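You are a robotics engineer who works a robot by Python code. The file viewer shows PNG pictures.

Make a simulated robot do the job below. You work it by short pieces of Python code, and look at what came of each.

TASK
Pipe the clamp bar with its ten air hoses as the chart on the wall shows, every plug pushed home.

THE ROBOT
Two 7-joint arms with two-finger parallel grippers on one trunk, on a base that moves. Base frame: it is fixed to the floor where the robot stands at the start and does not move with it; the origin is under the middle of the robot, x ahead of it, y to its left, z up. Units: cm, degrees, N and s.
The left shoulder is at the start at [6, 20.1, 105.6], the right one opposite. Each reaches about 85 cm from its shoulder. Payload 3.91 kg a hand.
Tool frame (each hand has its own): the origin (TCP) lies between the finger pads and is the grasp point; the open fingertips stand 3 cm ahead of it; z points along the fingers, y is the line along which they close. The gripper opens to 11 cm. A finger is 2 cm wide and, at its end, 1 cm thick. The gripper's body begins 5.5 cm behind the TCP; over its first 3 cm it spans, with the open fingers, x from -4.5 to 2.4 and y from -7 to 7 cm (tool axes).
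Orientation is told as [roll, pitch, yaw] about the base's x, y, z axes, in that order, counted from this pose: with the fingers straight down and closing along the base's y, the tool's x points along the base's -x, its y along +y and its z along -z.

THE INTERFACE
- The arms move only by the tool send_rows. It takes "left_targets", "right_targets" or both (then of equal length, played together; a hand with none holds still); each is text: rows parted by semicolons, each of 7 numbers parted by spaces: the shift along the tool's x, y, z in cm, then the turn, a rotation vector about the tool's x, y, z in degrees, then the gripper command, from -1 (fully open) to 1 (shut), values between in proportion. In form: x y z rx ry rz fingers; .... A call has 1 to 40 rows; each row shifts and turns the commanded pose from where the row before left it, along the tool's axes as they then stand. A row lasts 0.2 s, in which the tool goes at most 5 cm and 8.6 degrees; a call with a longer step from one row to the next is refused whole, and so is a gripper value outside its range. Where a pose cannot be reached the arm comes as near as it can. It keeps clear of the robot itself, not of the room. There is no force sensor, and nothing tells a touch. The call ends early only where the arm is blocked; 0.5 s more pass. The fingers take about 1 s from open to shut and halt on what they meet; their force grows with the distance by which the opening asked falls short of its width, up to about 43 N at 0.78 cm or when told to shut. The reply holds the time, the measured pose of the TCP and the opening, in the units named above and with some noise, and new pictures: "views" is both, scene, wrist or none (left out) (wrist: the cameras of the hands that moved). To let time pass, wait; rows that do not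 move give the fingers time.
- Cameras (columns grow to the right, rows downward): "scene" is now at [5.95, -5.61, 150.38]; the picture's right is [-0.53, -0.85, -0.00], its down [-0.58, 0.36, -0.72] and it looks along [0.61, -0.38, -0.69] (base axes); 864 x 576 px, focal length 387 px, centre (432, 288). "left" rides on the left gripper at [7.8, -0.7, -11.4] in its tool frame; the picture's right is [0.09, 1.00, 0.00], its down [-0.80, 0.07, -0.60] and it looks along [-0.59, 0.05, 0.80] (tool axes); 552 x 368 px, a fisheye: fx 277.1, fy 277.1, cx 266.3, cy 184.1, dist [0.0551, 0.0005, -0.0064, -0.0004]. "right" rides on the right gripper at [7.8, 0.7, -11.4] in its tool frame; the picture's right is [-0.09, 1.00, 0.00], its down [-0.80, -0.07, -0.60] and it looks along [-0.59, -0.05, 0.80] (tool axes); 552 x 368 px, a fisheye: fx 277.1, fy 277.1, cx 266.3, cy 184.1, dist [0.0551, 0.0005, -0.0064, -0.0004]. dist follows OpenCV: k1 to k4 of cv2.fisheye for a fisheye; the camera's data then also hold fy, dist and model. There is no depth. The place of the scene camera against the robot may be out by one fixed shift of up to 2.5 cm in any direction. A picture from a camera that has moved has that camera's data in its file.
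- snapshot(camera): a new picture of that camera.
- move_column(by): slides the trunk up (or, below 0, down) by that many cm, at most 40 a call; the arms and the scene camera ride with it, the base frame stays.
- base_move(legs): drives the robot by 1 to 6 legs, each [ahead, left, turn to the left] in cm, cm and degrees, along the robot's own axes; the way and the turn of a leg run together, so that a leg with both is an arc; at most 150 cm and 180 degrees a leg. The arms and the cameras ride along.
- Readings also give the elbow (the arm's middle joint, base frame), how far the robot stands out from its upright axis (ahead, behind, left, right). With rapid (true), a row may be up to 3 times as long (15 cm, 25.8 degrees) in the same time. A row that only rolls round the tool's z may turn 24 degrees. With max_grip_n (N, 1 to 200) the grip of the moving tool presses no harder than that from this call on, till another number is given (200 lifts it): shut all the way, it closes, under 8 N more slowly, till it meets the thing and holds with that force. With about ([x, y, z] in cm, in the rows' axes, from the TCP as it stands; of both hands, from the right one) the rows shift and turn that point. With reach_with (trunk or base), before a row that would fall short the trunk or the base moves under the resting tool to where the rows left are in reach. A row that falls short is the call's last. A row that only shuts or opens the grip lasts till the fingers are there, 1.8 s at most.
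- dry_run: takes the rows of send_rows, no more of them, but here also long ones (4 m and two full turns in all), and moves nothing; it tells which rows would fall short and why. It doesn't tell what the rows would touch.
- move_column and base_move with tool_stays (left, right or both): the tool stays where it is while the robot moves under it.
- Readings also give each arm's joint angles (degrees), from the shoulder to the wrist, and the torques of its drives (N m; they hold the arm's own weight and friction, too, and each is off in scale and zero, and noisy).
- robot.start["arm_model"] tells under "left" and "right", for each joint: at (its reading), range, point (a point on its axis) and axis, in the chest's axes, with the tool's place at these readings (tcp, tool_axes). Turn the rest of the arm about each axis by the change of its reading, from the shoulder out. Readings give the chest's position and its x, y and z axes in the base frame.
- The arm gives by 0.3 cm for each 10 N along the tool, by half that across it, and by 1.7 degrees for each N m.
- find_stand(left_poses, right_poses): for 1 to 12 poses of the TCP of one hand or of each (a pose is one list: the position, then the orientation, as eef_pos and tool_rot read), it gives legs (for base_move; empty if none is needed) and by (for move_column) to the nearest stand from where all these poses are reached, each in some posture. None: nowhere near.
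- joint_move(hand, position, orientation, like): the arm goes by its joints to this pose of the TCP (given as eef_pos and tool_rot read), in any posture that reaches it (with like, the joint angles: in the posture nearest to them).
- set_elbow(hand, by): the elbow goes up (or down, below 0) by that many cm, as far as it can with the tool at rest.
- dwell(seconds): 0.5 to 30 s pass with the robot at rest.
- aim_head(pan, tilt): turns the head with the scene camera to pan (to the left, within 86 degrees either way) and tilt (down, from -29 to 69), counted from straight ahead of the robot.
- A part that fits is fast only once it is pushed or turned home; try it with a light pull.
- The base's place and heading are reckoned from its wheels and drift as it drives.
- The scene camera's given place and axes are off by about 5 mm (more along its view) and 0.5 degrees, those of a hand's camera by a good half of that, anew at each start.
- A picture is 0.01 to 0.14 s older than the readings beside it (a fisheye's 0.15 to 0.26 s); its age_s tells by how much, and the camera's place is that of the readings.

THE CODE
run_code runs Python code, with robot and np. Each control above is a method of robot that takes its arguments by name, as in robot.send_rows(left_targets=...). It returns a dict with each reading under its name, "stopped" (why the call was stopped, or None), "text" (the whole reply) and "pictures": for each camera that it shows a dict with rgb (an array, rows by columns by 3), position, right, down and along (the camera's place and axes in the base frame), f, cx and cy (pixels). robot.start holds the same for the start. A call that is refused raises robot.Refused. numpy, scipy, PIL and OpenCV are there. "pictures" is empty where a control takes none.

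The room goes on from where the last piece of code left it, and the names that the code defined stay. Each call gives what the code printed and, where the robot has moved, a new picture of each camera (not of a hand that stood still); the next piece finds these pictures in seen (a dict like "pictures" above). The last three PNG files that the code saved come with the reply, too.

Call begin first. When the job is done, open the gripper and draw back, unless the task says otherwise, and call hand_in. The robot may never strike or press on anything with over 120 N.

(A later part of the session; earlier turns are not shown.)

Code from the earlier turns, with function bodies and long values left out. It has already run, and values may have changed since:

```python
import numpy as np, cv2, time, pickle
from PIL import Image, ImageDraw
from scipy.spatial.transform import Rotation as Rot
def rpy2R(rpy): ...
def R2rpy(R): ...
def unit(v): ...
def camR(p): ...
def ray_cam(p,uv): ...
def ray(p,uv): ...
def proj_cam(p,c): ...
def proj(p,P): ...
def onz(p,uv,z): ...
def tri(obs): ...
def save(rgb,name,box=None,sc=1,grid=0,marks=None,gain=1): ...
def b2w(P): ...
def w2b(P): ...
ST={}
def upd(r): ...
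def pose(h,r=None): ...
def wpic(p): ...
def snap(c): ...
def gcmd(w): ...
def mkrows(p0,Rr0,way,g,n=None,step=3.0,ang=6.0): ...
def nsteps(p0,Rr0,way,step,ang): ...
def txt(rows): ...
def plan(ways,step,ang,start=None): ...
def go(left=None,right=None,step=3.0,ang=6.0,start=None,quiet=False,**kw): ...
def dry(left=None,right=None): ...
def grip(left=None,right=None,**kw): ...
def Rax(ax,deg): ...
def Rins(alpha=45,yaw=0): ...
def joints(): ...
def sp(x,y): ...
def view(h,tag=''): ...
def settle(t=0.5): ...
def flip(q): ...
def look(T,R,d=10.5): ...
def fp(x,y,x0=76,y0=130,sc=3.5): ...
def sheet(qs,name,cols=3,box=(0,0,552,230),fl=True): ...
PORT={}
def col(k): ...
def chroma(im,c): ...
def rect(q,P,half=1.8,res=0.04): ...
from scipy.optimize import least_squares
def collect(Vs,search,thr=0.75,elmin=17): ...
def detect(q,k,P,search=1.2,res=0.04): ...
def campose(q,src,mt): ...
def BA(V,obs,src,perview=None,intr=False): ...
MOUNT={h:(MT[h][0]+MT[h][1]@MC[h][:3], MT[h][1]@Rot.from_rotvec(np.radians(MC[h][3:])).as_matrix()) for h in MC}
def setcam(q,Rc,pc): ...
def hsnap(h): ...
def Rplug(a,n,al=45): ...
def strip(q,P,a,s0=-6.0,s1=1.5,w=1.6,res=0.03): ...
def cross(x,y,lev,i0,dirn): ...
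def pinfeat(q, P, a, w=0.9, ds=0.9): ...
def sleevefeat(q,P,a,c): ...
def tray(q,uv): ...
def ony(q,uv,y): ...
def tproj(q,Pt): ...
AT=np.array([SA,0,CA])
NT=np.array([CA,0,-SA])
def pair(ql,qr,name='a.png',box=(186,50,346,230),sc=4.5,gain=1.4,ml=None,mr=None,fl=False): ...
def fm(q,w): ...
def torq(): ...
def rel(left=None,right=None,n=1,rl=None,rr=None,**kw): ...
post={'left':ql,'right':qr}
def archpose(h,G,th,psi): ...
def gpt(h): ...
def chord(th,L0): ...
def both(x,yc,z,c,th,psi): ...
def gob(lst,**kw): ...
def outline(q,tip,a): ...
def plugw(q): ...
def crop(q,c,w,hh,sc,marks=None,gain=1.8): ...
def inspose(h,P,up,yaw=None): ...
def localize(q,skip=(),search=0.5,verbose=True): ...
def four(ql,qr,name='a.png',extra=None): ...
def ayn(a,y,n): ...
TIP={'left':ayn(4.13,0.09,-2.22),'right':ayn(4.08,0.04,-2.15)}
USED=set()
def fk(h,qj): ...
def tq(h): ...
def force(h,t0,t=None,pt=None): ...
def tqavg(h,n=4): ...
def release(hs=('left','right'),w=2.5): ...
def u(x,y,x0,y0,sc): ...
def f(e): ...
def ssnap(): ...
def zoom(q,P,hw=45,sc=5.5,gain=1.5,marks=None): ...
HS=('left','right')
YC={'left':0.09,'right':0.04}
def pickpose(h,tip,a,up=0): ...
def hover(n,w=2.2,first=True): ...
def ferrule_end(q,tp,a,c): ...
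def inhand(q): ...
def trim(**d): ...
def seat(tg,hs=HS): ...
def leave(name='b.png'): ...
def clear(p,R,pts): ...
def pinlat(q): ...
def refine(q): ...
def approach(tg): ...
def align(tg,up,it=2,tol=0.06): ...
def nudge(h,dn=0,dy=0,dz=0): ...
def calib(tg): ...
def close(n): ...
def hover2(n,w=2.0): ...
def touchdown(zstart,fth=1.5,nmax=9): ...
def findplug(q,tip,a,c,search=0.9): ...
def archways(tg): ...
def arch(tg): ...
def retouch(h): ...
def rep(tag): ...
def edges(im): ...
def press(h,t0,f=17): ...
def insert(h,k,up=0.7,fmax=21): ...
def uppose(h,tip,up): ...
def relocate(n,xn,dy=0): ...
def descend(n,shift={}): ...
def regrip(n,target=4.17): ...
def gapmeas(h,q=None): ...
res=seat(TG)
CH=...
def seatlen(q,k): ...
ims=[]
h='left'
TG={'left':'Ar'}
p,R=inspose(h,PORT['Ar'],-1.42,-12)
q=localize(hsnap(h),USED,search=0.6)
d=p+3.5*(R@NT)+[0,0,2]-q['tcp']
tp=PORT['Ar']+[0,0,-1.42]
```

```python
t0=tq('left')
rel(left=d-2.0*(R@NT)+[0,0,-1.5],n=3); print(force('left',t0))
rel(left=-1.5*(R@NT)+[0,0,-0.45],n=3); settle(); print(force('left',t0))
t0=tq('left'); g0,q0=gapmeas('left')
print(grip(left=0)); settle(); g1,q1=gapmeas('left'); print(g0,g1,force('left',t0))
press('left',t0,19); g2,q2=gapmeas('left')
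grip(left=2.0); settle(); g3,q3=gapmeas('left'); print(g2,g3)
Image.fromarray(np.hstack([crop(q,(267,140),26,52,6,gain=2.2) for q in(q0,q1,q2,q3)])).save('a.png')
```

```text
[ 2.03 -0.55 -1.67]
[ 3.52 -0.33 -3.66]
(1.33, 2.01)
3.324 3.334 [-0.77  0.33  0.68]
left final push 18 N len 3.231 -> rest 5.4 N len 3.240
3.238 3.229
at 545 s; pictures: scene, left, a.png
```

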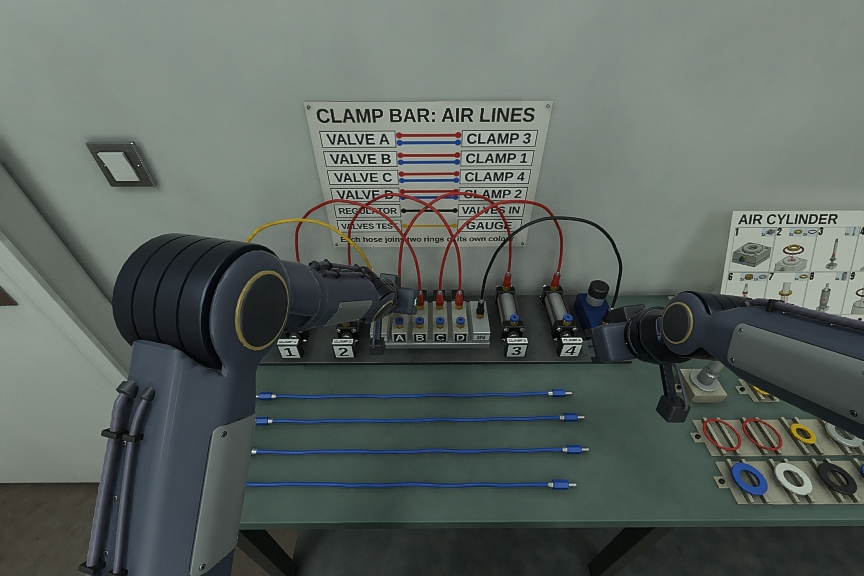

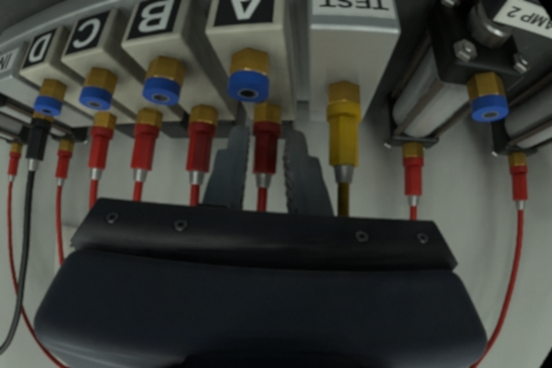

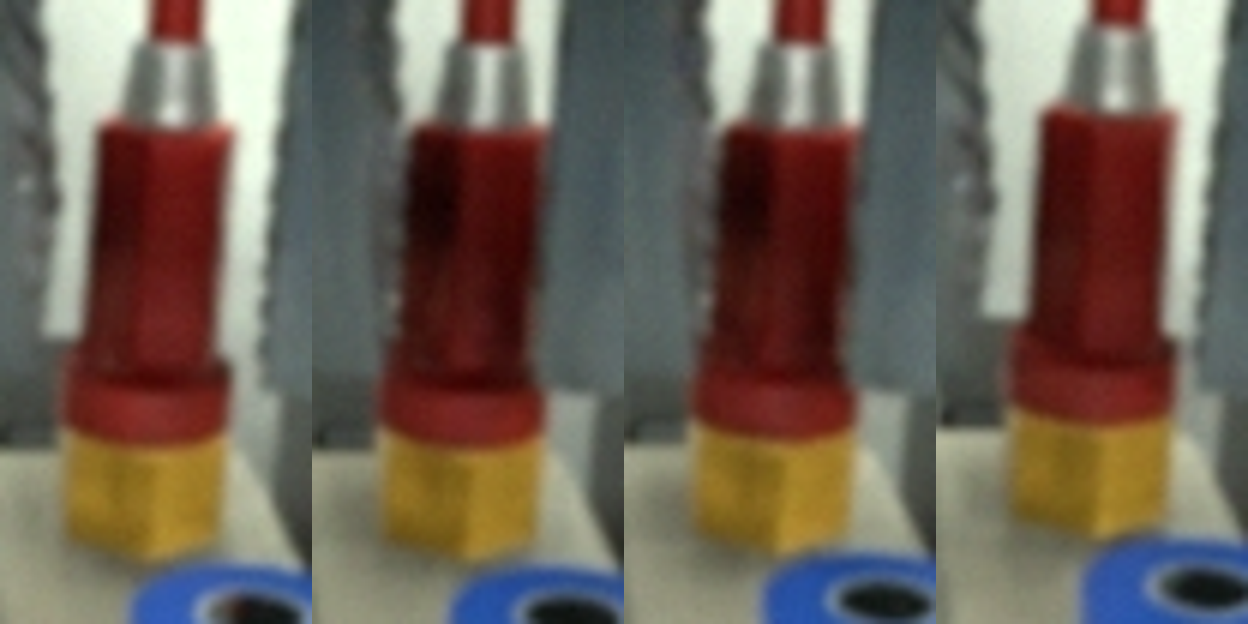

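```python
p,R=pose('left')
go(left=[(p+1.5*(R@NT)+[0,0,0.6],R),(p+3.5*(R@NT)+[0,0,2.2],R),(p+9*(R@NT)+[0,0,5],R)],step=1.2,quiet=True)
grip(left=11,right=11)
def sweep(pairs,x=65,z=100,al=43):
    out=[]
    for yl,yr in pairs:
        if not go(left=([x,yl,z],Rins(al,0)),right=([x,yr,z],Rins(al,0)),quiet=True): break
        settle(); out+=[hsnap('left'),hsnap('right')]
    return out
def seatlen(q,k):
    c=col(k); tp=PORT[k]+[0,0,-1.42]; a=np.array([0,0,-1.]); uv=proj(q,tp-2*a)
    if not (192<uv[0]<345 and 40<uv[1]<195): return None
    im,S,T,t=strip(q,tp,a,-4.6,1.9,0.9,0.02); m=abs(T)<0.28
    g=im.min(2)[:,m].mean(1); j=int(np.argmin(abs(S+4.2))); sl=cross(S,g,(g[j]+g[j+35:j+50].mean())/2,j,1)
    yb=(((im[...,0]+im[...,1])/2-im[...,2]) if c!='r' else (im[...,1]-im[...,2]))[:,m].mean(1)
    i=int(np.argmin(abs(S-0.1))); i=i-15+int(np.argmax(yb[i-15:i+25]))
    if c=='y': e=cross(S,yb,yb[i]*.5,i,1)
    else: e=cross(S,yb,(yb[i]+yb[i-45:i].min())/2,i,-1)
    el=np.arcsin(unit(q['position']-PORT[k])[2])
    return e-sl-0.35*np.tan(el),np.degrees(el),im
def report(CH,ks):
    for k in ks:
        s=''
        for h in HS:
            o=[seatlen(q,k) for q in CH if q['cam']==h]; o=[x[0] for x in o if x]
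            if o: s+='  %s %s med %.3f'%(h[0],np.round(o,2),np.median(o))
        print(k,s)
CH=sweep([(y,y-29) for y in(5,2,8,12,16,20,24,28,31,34)])
report(CH,['1r','2r','Ar','Br','Cr','Dr','I','3r','4r','R','T','G'])
```

```text
1r   l [3.02 3.05 3.07 3.12 3.12] med 3.070
2r   l [3.06 3.04 3.07 3.03] med 3.053
Ar   l [3.1  3.12 3.07 3.09] med 3.094  r [3.12 3.13] med 3.124
Br   l [3.1  3.12 3.06] med 3.099  r [3.16 3.1  3.12] med 3.121
Cr   l [3.06 3.09] med 3.076  r [3.09 3.13 3.08 3.08] med 3.086
Dr   r [3.16 3.16 3.16] med 3.159
I   r [3.12 3.1  3.09] med 3.098
3r   r [3.1  3.09 3.11 3.11 3.05] med 3.100
4r   r [3.06 3.05 3.1 ] med 3.062
R 
T   l [4.2  4.21 4.28 4.27] med 4.240
G   l [4.23] med 4.235
at 566 s; pictures: scene, right, left
```

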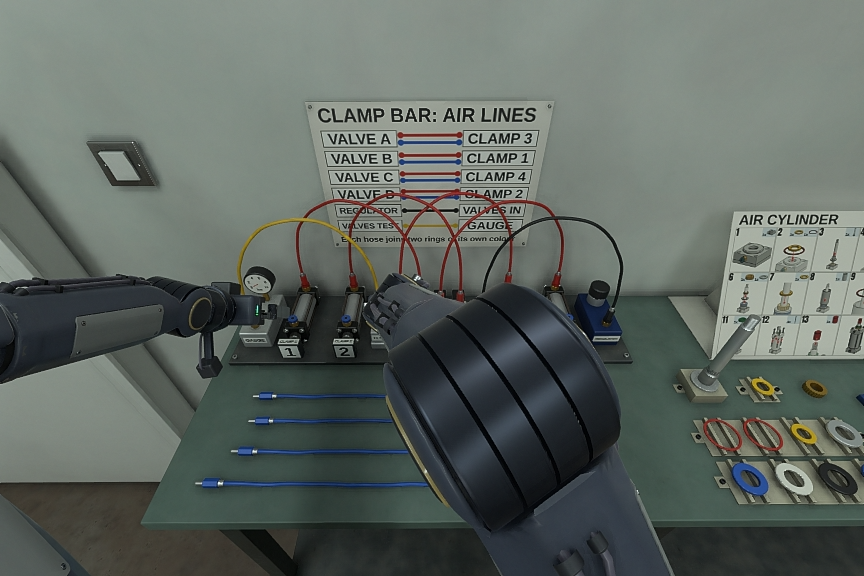

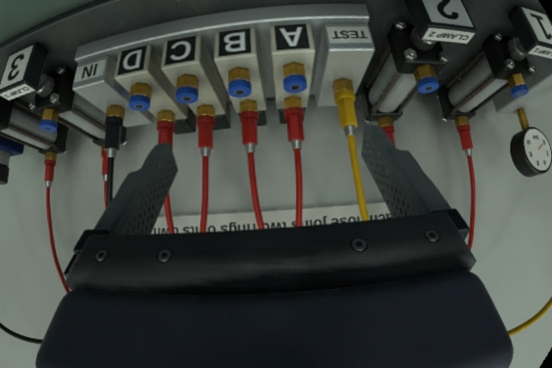

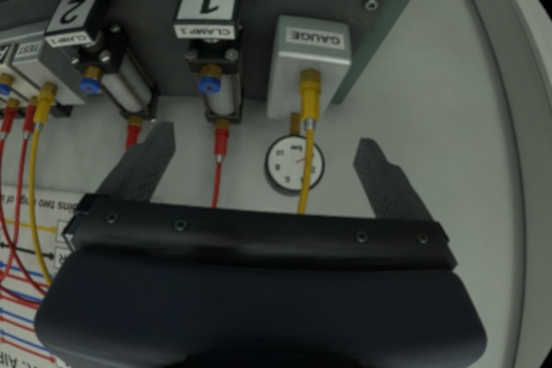

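```python
go(left=([54,30,104],Rins(35,-10)),right=([60,-6,101],Rins(43,8)),quiet=True)
grip(left=2.0,right=2.0)
h='right'; TIP[h]=ayn(4.2,0.03,-2.2); TG={h:'Dr'}
p,R=inspose(h,PORT['Dr'],-1.42,12)
go(right=[(p+9*(R@NT)+[0,0,5],R),(p+3.5*(R@NT)+[0,0,2],R)],step=1.5); settle()
q=localize(hsnap(h),USED,search=0.6); d=p+3.5*(R@NT)+[0,0,2]-q['tcp']; print(d)
if np.linalg.norm(d)<0.4:
    t0=tq(h)
    rel(right=d-2.0*(R@NT)+[0,0,-1.5],n=3); print(force(h,t0))
    rel(right=-1.5*(R@NT)+[0,0,-0.45],n=3); settle(); print(force(h,t0))
    t0=tq(h); g0,q0=gapmeas(h)
    print(grip(right=0)); settle(); g1,q1=gapmeas(h); print(g0,g1,force(h,t0))
    press(h,t0,19); g2,q2=gapmeas(h)
    grip(right=2.0); settle(); g3,q3=gapmeas(h); print(g2,g3)
    Image.fromarray(np.hstack([crop(q,(267,145),26,52,6,gain=2.0) for q in(q0,q1,q2,q3)])).save('a.png')
    p,R=pose(h)
    go(right=[(p+1.5*(R@NT)+[0,0,0.6],R),(p+3.5*(R@NT)+[0,0,2.2],R),(p+9*(R@NT)+[0,0,5],R)],step=1.2,quiet=True)
    go(right=([54,-24,104],Rins(35,10)),quiet=True)
joints()
```

```text
right at [70.38 -6.53 97.03] err [0.07 0.1  0.05] rot err [-0.35 -0.07  0.05] open 2.02
right loc [ 0.03 -0.04  0.03 -0.03 -0.02 -0.07] {'Db': 0.0, 'Cb': 0.1, '3b': 0.0, 'Bb': 0.1}
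[-0.06 -0.03 -0.11]
[ 1.69  0.07 -1.85]
[ 2.92  0.46 -3.21]
(2.05, 1.29)
3.295 3.32 [0.13 1.2  0.24]
right final push 20 N len 3.265 -> rest 1.9 N len 3.308
3.304 3.262
left [19.9, 3.9, 13.3, 117.6, -19.7, 23.9, -7.3] elbow [ 15.85  34.58 136.99]
right [-5.9, 3.5, -11.5, 119.1, -18.1, 22.3, -6.7] elbow [ 15.86 -29.05 137.49]
at 585 s; pictures: scene, right, left, a.png
```

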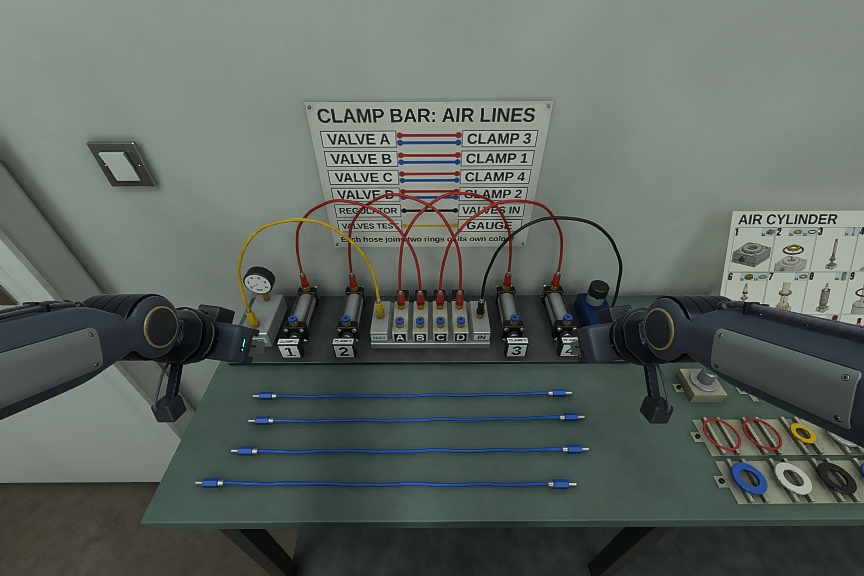

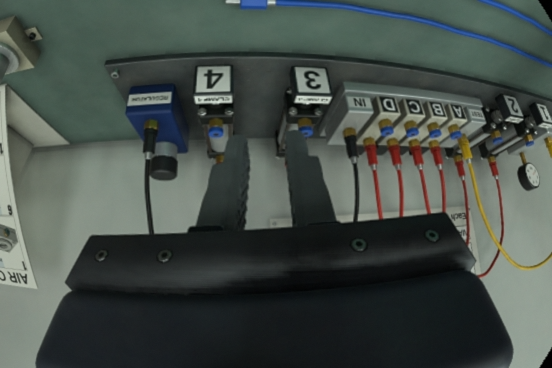

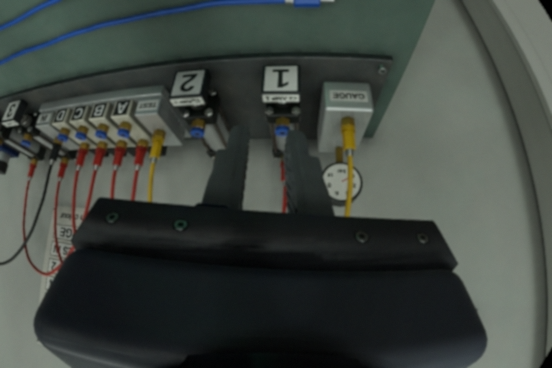

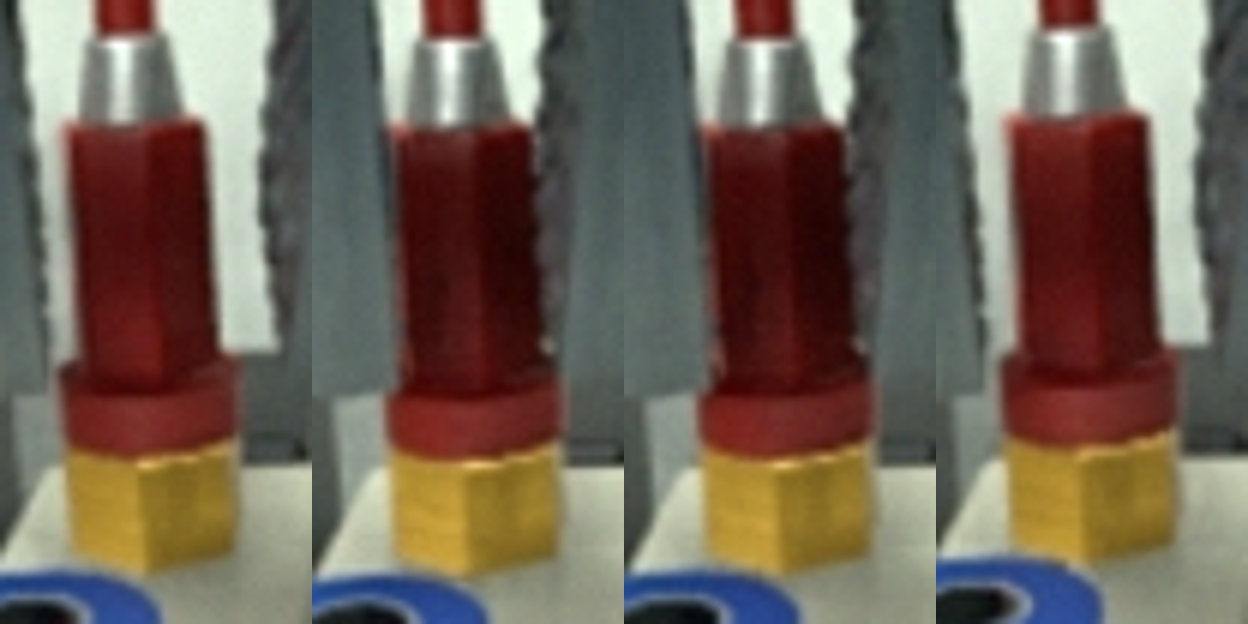

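```python
def sleevemark(q,k):
    c=col(k)
    if c=='k': return None
    P0=PORT[k]+[0,0,1.4]; uv=proj(q,P0); v=P0-q['position']; dist=np.linalg.norm(v)
    if not(20<uv[0]<535 and 20<uv[1]<190) or dist>34: return None
    t=unit(np.cross([0,0,-1.],v)); S=np.arange(-0.6,0.6,0.05); T=np.arange(-1.5,1.5,0.02)
    X=P0+S[:,None,None]*np.array([0,0,1.])+T[None,:,None]*t; m=proj(q,X).astype(np.float32)
    im=cv2.remap(q['rgb'],m[...,0],m[...,1],cv2.INTER_CUBIC).astype(np.float32)
    pr=np.median(chroma(im,c),0); j=len(T)//2
    inn=pr[abs(T)<0.4].min(); bl=np.median(pr[(T<-1.15)]); br=np.median(pr[T>1.15])
    if inn<25 or abs(bl)>0.3*inn or abs(br)>0.3*inn: return None
    a=cross(T,pr,(pr[j-22:j-12].mean()+bl)/2,j,-1); b=cross(T,pr,(pr[j+12:j+22].mean()+br)/2,j,1)
    if not(1.3<b-a<1.72) or abs(a+b)/2>0.45: return None
    return P0,proj(q,P0+t*(a+b)/2),t
def localize(q,skip=(),search=0.5,verbose=True):
    o=[]
    for k in PORT:
        if k in skip: continue
        d=detect(q,k,PORT[k],search)
        if d and d[1]>(0.55 if col(k)=='k' else 0.74): o.append((k,d[0],d[2]))
    ms=[(k,sleevemark(q,k)) for k in skip]; ms=[(k,m) for k,m in ms if m]
    if not o and not ms: print('no ports'); return q
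    Pp=np.array([PORT[x[0]] for x in o]).reshape(-1,3); UV=np.array([x[1] for x in o]).reshape(-1,2); Rc,pc=camR(q),q['position'].copy()
    def f(e):
        R=Rot.from_rotvec(np.radians(e[3:])).as_matrix()@Rc; r2=[]
        for k,(P0,uv,t) in ms:
            dd=R@ray_cam(q,uv); v=P0-pc-e[:3]; tt=unit(np.cross([0,0,-1.],dd)); r2.append((v@tt)/0.04)
        return np.r_[(proj_cam(q,(Pp-pc-e[:3])@R)-UV).ravel()/0.17,r2,e[:3]/0.1,e[3:]/0.12]
    s=least_squares(f,np.zeros(6),loss='soft_l1',f_scale=1.5); e=s.x
    q2=setcam(dict(q),Rot.from_rotvec(np.radians(e[3:])).as_matrix()@Rc,pc+e[:3])
    q2['R']=camR(q2)@MOUNT[q['cam']][1].T; q2['tcp']=q2['position']-q2['R']@MOUNT[q['cam']][0]
    n=2*len(o)
    if verbose: print(q['cam'],'loc',e,{x[0]:round(float(r),1) for x,r in zip(o,0.17*np.linalg.norm(s.fun[:n].reshape(-1,2),axis=1))},{k:round(float(r*0.04),2) for (k,m),r in zip(ms,s.fun[n:-6])})
    return q2
for q in CH[:8]: localize(q,USED)
hover('b4',2.2)
```

```text
left loc [ 0.05 -0.15 -0.06  0.07  0.01  0.01] {'2b': 0.1, 'Db': 0.1, 'Cb': 0.0, 'Bb': 0.1, 'Ab': 0.1} {'Ar': -0.01, 'T': 0.01, 'Br': -0.02}
right loc [ 0.    0.15  0.1   0.09 -0.04 -0.01] {'3b': 0.1, '4b': 0.0} {'4r': 0.03, '3r': 0.01, 'Dr': 0.01, 'Cr': -0.01}
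left loc [ 0.08 -0.1   0.01  0.05 -0.02 -0.03] {'2b': 0.1, 'Db': 0.0, 'Cb': 0.1, '3b': 0.1, 'Bb': 0.1, 'Ab': 0.1} {'Ar': -0.03, 'Dr': 0.02, 'T': 0.03}
right loc [ 0.1  -0.15 -0.01 -0.07 -0.02 -0.  ] {'3b': 0.1, '4b': 0.0} {'4r': -0.02, 'Dr': -0.01}
left loc [ 0.01 -0.06 -0.08 -0.03  0.03 -0.09] {'2b': 0.1, 'Db': 0.1, 'Cb': 0.0, 'Bb': 0.1, 'Ab': 0.1} {'Ar': -0.0, 'Dr': 0.03, 'T': 0.01, 'Br': -0.03, '2r': -0.02}
right loc [ 0.04 -0.03 -0.11  0.02  0.03  0.02] {'Db': 0.1, '3b': 0.0, '4b': 0.0} {'4r': -0.02, '3r': -0.02, 'Dr': 0.02, 'Cr': -0.02}
left loc [ 0.1  -0.03 -0.04  0.   -0.    0.02] {'2b': 0.1, 'Cb': 0.0, 'Bb': 0.1, 'Ab': 0.1} {'Ar': 0.02, 'T': 0.02, 'Cr': -0.04, '2r': -0.02}
right loc [ 0.08  0.02  0.04  0.03 -0.04 -0.02] {'Db': 0.1, 'Cb': 0.0, '3b': 0.0, '4b': 0.0} {'4r': 0.01, '3r': 0.01, 'Dr': 0.01, 'Br': 0.01, 'Cr': -0.01}
left at [56.59 30.31 90.57] err [-0.12 -0.23  0.14] rot err [-0.3   0.14 -0.06] open 2.25
right at [ 57.13 -22.23  90.54] err [-0.13 -0.12  0.11] rot err [-0.2   0.35  0.05] open 2.24
left prior [56.77 34.66 85.75] sleeve [56.89 34.69 85.75] 0.95 pin [56.74 34.57 85.75]
right prior [ 57.22 -26.23  85.75] sleeve [ 57.25 -26.26  85.75] 0.96 pin [ 57.18 -26.2   85.75]
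left [-2.0, 47.7, 8.2, 97.0, -73.0, 78.5, -35.2] elbow [ 38.55  29.29 127.26]
right [-19.6, 51.1, -10.4, 94.1, -59.4, 71.3, -38.7] elbow [ 38.54 -16.92 128.81]
at 593 s; pictures: scene, right, left, a.png
```

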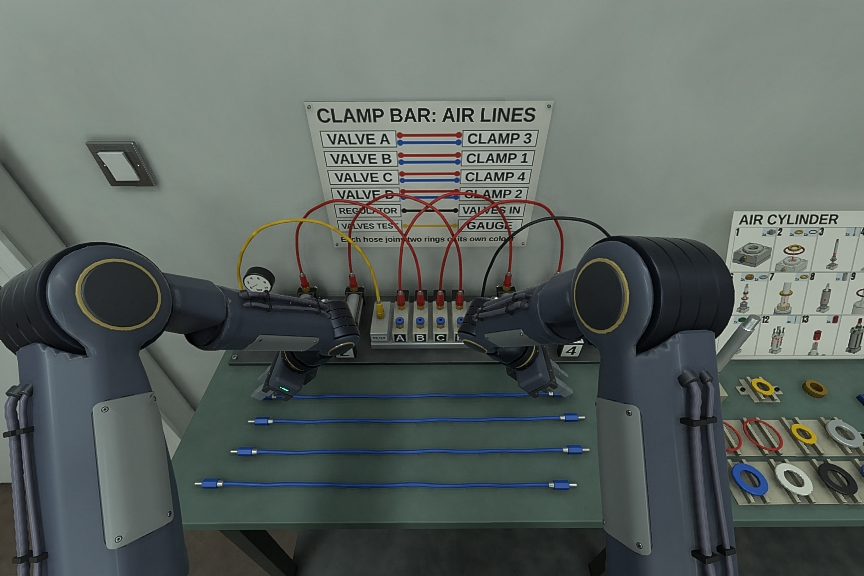

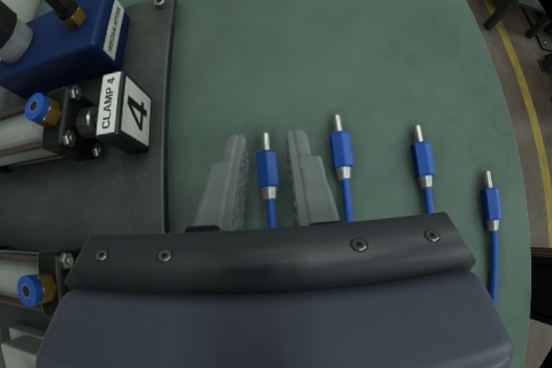

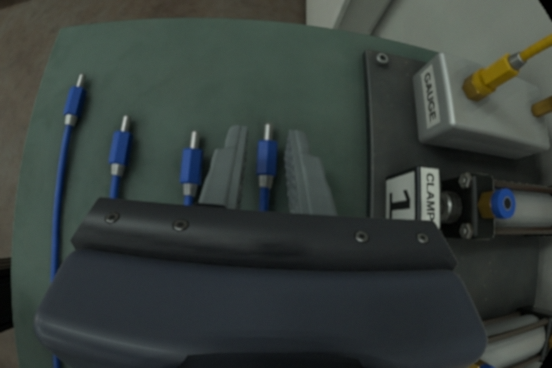

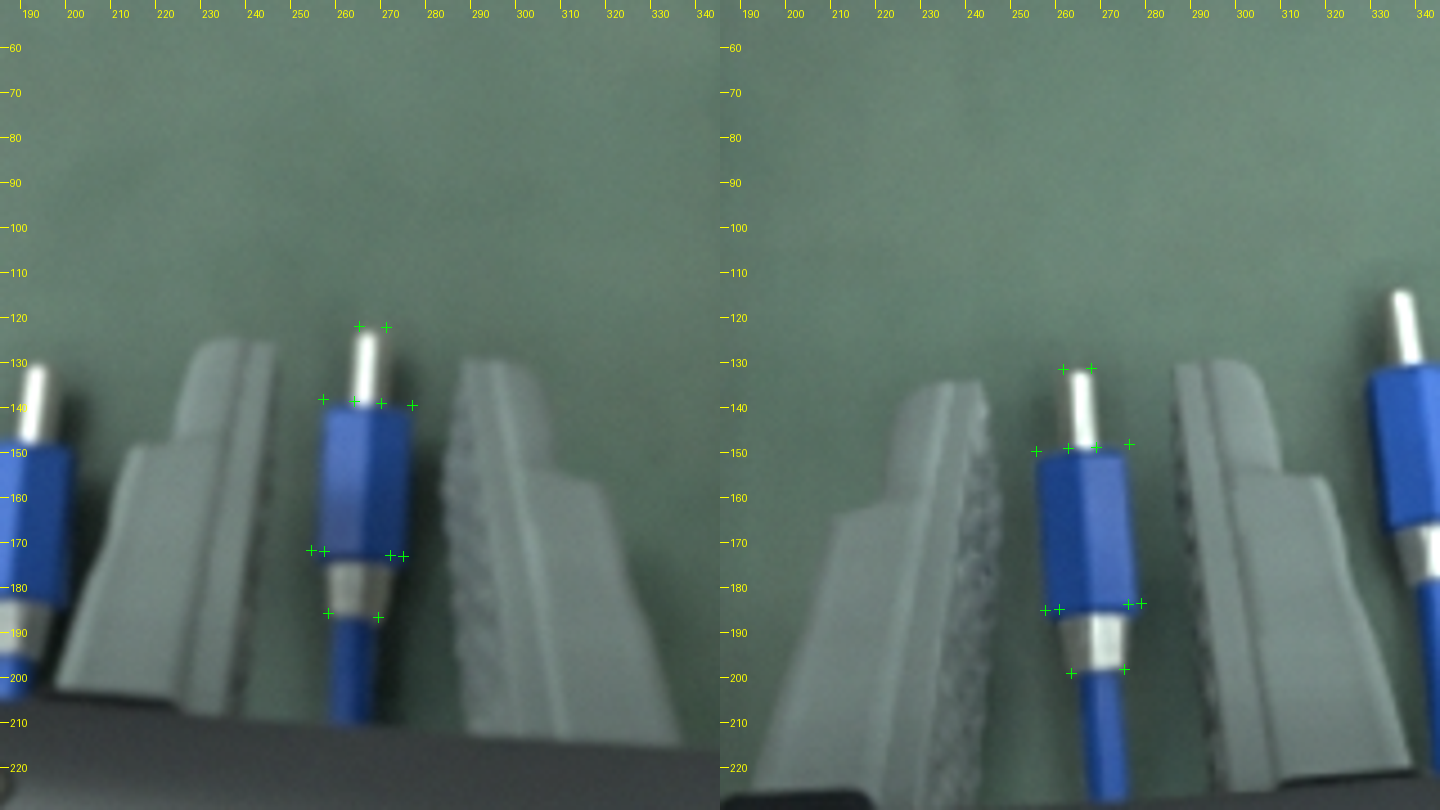

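```python
TIP0=ayn(4.2,0,-2.18)
TG={'left':'Ab','right':'3b'}; YAW={'left':-8,'right':8}
def pick(n,shift={}):
    return descend(n,shift) and close(n) and regrip(n)
if pick('b4'): arch(TG)
```

```text
left corr [ 0.05 -0.01  0.  ] 0.96
right corr [ 0.03 -0.08  0.  ] 0.98
left touch 4.7 z 87.78
right touch 5.2 z 87.9
{'left': np.float64(87.89), 'right': np.float64(88.03)}
open (1.33, 1.35)
left a 4.23 len 4.485 3.698 tc 0.07 n -2.23
right a 4.04 len 4.462 3.687 tc -0.05 n -2.21
open (1.33, 1.35)
left a 4.23 len 4.497 3.706 tc 0.07 n -2.21
right a 4.09 len 4.429 3.658 tc -0.08 n -2.27
left at [ 58.8    7.31 100.51] err [ 0.   -0.11  0.08] rot err [-0.03 -0.2  -0.2 ] open 1.33
right at [ 58.75 -17.06 100.22] err [-0.01 -0.06 -0.07] rot err [ 0.31 -0.16  0.08] open 1.35
left [-20.1, 28.4, 8.3, 116.1, -97.4, 30.4, 97.0] elbow [ 29.02  27.4  135.6 ]
right [-49.8, 25.9, -55.5, 121.8, -70.3, -8.9, 63.5] elbow [ 23.32 -17.97 138.  ]
open 1.33 1.35
at 614 s; pictures: scene, right, left, a.png
```

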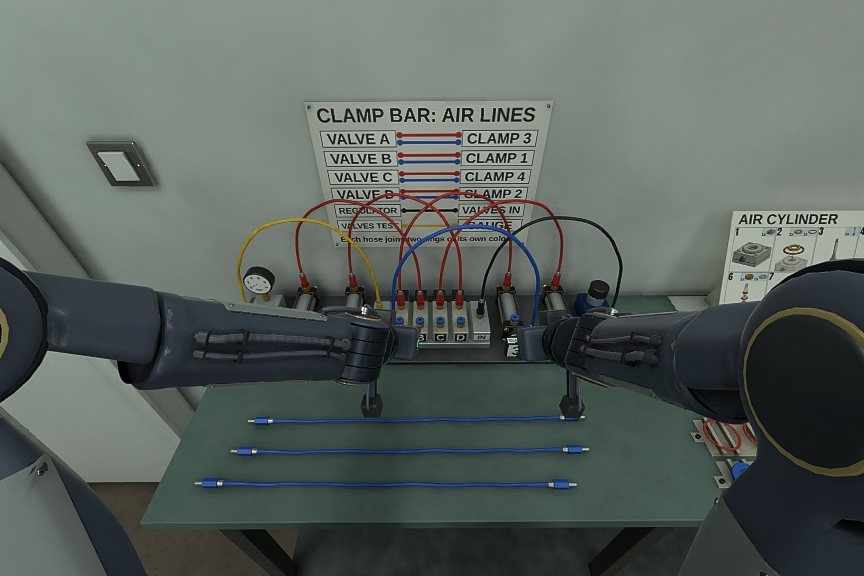

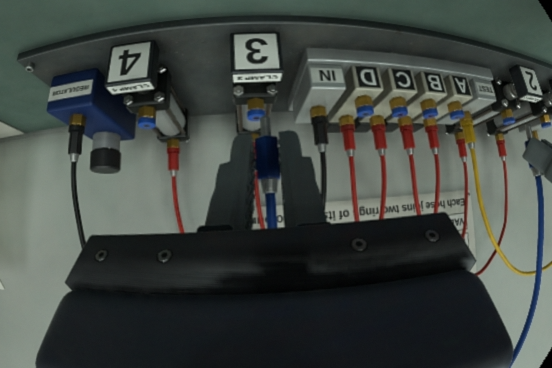

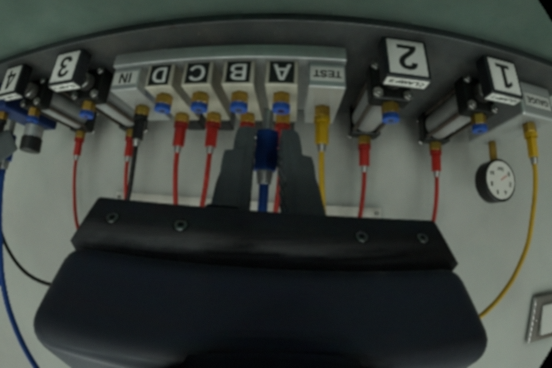

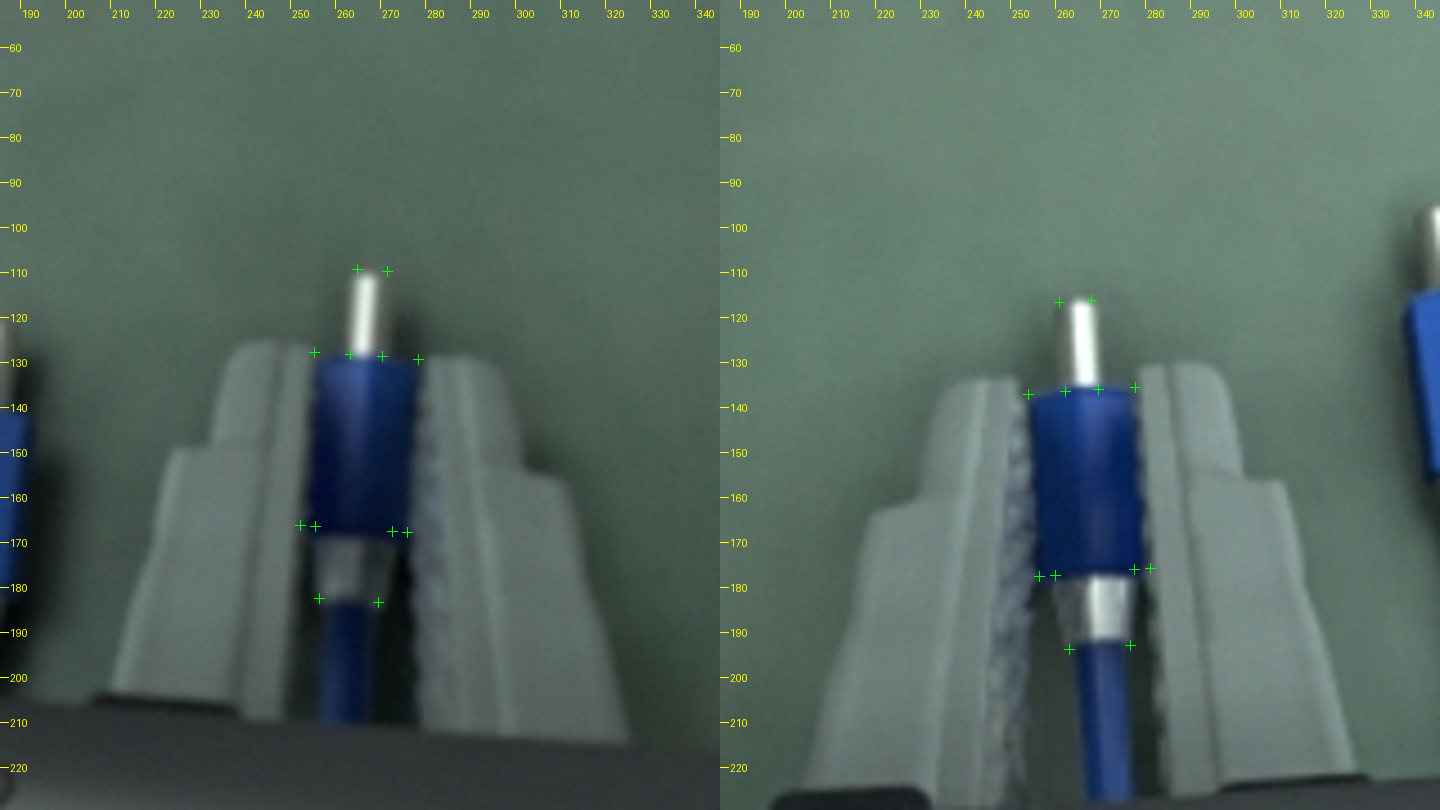

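```python
TIP['right']=ayn(4.09,0.04,-2.31)
Q=approach(TG)
```

```text
left loc [ 0.18 -0.07  0.03  0.02 -0.03  0.  ] {'2b': 0.0, 'Db': 0.1, 'Cb': 0.0, 'Bb': 0.1, 'Ab': 0.2} {'T': 0.01, 'Br': -0.03, 'Cr': -0.05, '2r': -0.03}
left pin lateral 0.040 score 20.4
right loc [-0.04  0.   -0.02  0.05  0.01  0.01] {'Db': 0.0, 'Cb': 0.0, '3b': 0.0, '4b': 0.0} {'4r': -0.01, 'Dr': -0.0, 'Br': -0.0, 'Cr': -0.02}
right pin lateral -0.040 score 28.2
left loc [ 0.02 -0.2  -0.09  0.03  0.04 -0.05] {'2b': 0.1, 'Cb': 0.2, 'Bb': 0.2, 'Ab': 0.6} {'Dr': -0.01, 'T': -0.0, 'Br': -0.04, 'Cr': -0.05, '2r': -0.06}
right loc [ 0.05 -0.   -0.01  0.02 -0.01 -0.04] {'Db': 0.1, '3b': 0.0, '4b': 0.0} {'4r': 0.0, 'Dr': -0.0, 'Br': -0.0, 'Cr': -0.02}
left tip off [-0.01 -0.08 -0.04] axis [0.17 0.07]
right tip off [-0.01  0.01 -0.06] axis [ 0.16 -0.31]
left tip off [ 0.09  0.02 -0.01] axis [0.19 0.05]
right tip off [-0.    0.01 -0.06] axis [ 0.16 -0.32]
left tip off [0.01 0.   0.01] axis [0.19 0.06]
right tip off [-0.    0.01 -0.05] axis [ 0.16 -0.33]
{'left': (np.float64(0.01999999999999935), 16.094879806041718), 'right': (np.float64(0.04999999999999938), 19.79745626449585)}
left [-15.6, 41.3, 5.6, 99.1, -95.6, 25.0, 88.4] elbow [ 35.6   25.66 131.47]
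right [-30.4, 39.4, -39.4, 102.5, -85.3, -9.3, 80.8] elbow [ 32.4  -16.79 133.85]
at 620 s; pictures: scene, right, left, a.png
```

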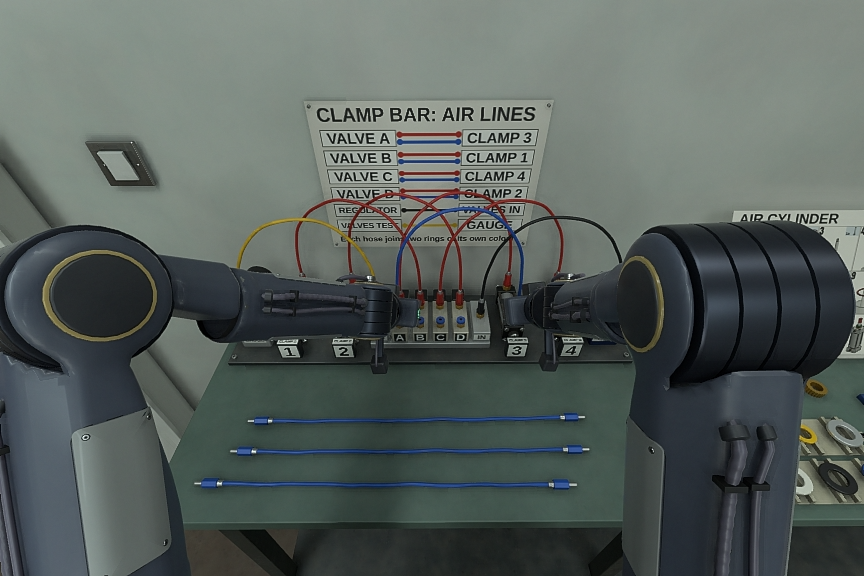

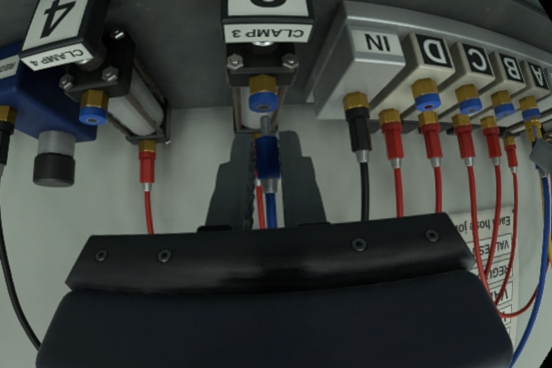

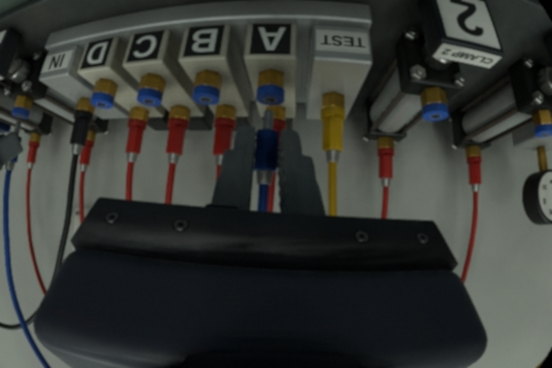

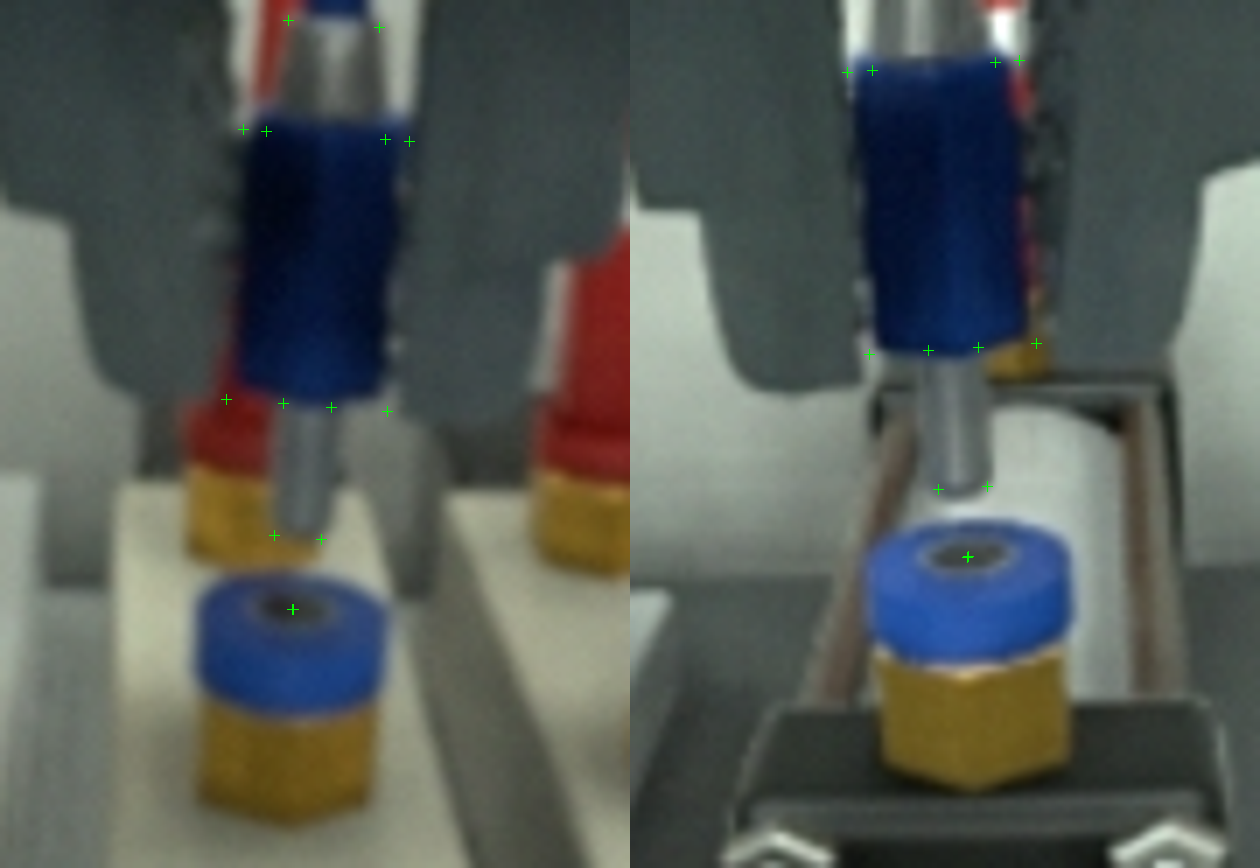

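```python
res=seat(TG)
if all(res.values()): calib(TG)
```

```text
left final push 18 N len 3.256 -> rest 1.9 N len 3.276
left Ab push 20 N depth 1.51 len 3.263; pull -7.0 N len 3.285 lat [-1.37  2.26] OK
0.5:0.46/0 0.8:0.80/-1 1.0:1.09/-0 1.2:1.05/3 1.5:1.40/3 1.8:1.60/5 2.0:1.72/8 2.2:1.77/10 2.5:2.03/9 2.8:2.18/11 3.0:2.20/15 3.2:2.21/21 2.2:2.17/1 2.0:2.16/-1 1.9:2.10/-6
right final push 17 N len 3.240 -> rest -0.7 N len 3.282
right 3b push 22 N depth 1.43 len 3.234; pull -3.3 N len 3.281 lat [-1.86 -1.83] OK
0.5:0.70/-1 0.8:0.81/-0 1.0:1.07/1 1.2:1.30/2 1.5:1.56/2 1.8:1.56/5 2.0:1.59/9 2.2:1.66/11 2.5:2.19/7 2.8:2.21/13 3.0:2.22/18 3.2:2.13/22 2.1:2.10/1 1.9:2.10/-6
left loc [ 0.03 -0.09 -0.   -0.01 -0.   -0.01] {} {'T': 0.03, 'Cr': -0.01, '2r': -0.01}
left port in tool a,y,n [ 2.69  0.07 -2.19] model tip [ 4.23  0.11 -2.21]
right loc [ 0.05 -0.13 -0.   -0.01 -0.   -0.06] {} {'Ar': -0.01, 'Dr': 0.01, 'Br': 0.01, 'Cr': -0.01, '3b': 0.01}
right port in tool a,y,n [ 2.77  0.02 -2.35] model tip [ 4.09 -0.   -2.31]
at 645 s; pictures: scene, right, left, a.png
```

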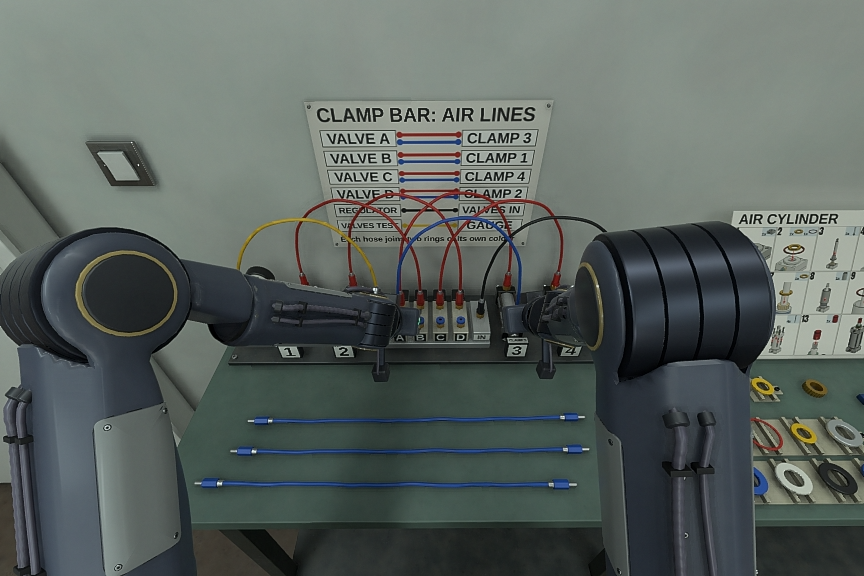

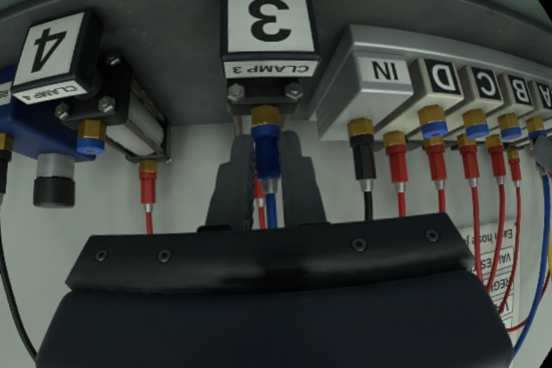

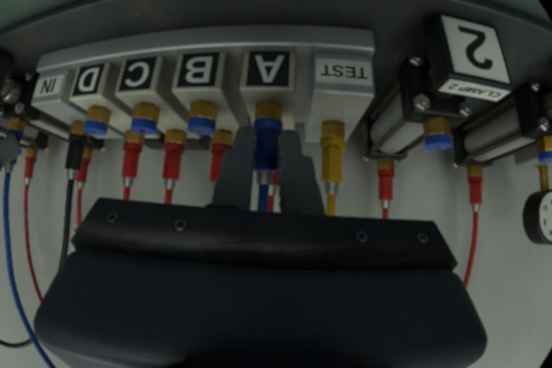

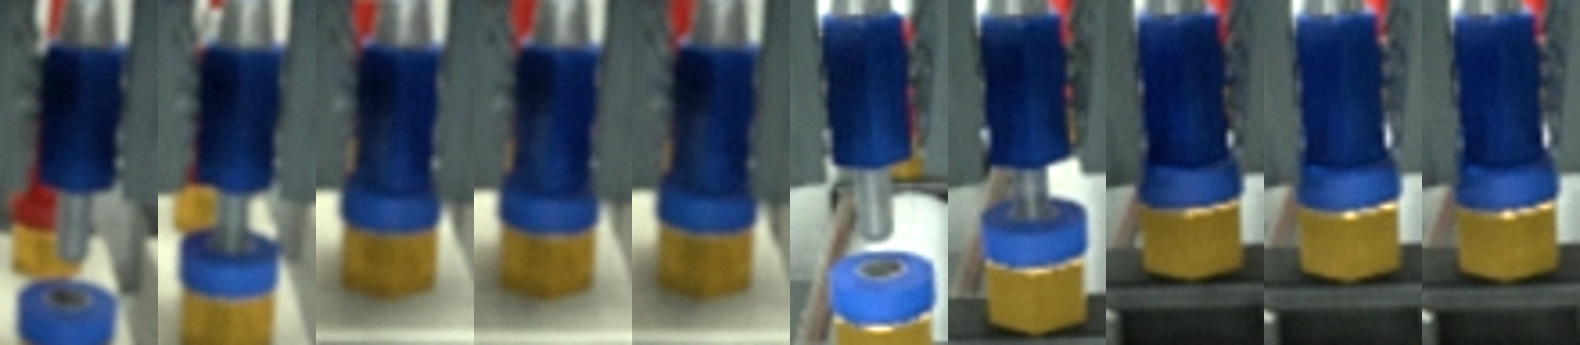

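```python
def close(n):
    print('open',grip(left=0,right=0)); settle()
    for h in HS:
        q=hsnap(h); post[h]=q; X,d,fe=inhand(q); l2=d['se']-fe[1]
        n0,l0={'left':(-2.28,3.678),'right':(-2.21,3.693)}[h]
        nn=n0+float(np.clip(np.nan_to_num((l2-l0)/l0*15.7*0.8),-0.18,0.1))
        TIP[h]=ayn(X@AT,YC[h],nn); print(h,'a %.2f len %.3f %.3f tc %.2f n %.2f'%(X@AT,d['se']-fe[0],l2,d['tc'],nn))
    pair(post['left'],post['right'],ml=outline(post['left'],*plugw(post['left'])),mr=outline(post['right'],*plugw(post['right'])))
    return all(1.25<ST[h+'_opening']<1.45 for h in HS)
YC['left']=0.085; YC['right']=0.03
leave(); save(ssnap(),'c.png',(170,150,690,520),2.6)
hover('b3',2.2)
```

```text
left at [51.55 29.7  90.43] err [-0.01  0.1  -0.  ] rot err [0.1 0.  0.1] open 2.25
right at [ 52.47 -22.78  90.44] err [0.26 0.22 0.01] rot err [-0.   -0.07 -0.03] open 2.24
left prior [51.65 33.81 85.75] sleeve [51.89 33.78 85.75] 0.95 pin [51.75 33.65 85.75]
right prior [ 52.17 -27.2   85.75] sleeve [ 52.47 -27.17  85.75] 0.95 pin [ 52.4  -27.05  85.75]
left [-0.1, 44.2, 12.5, 108.1, -74.6, 79.7, -27.0] elbow [ 37.53  30.56 128.17]
right [-63.0, 99.7, -91.0, 105.6, -136.5, -54.3, 65.5] elbow [ 29.08  11.77 110.5 ]
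at 657 s; pictures: scene, right, left, b.png, c.png, a.png
```

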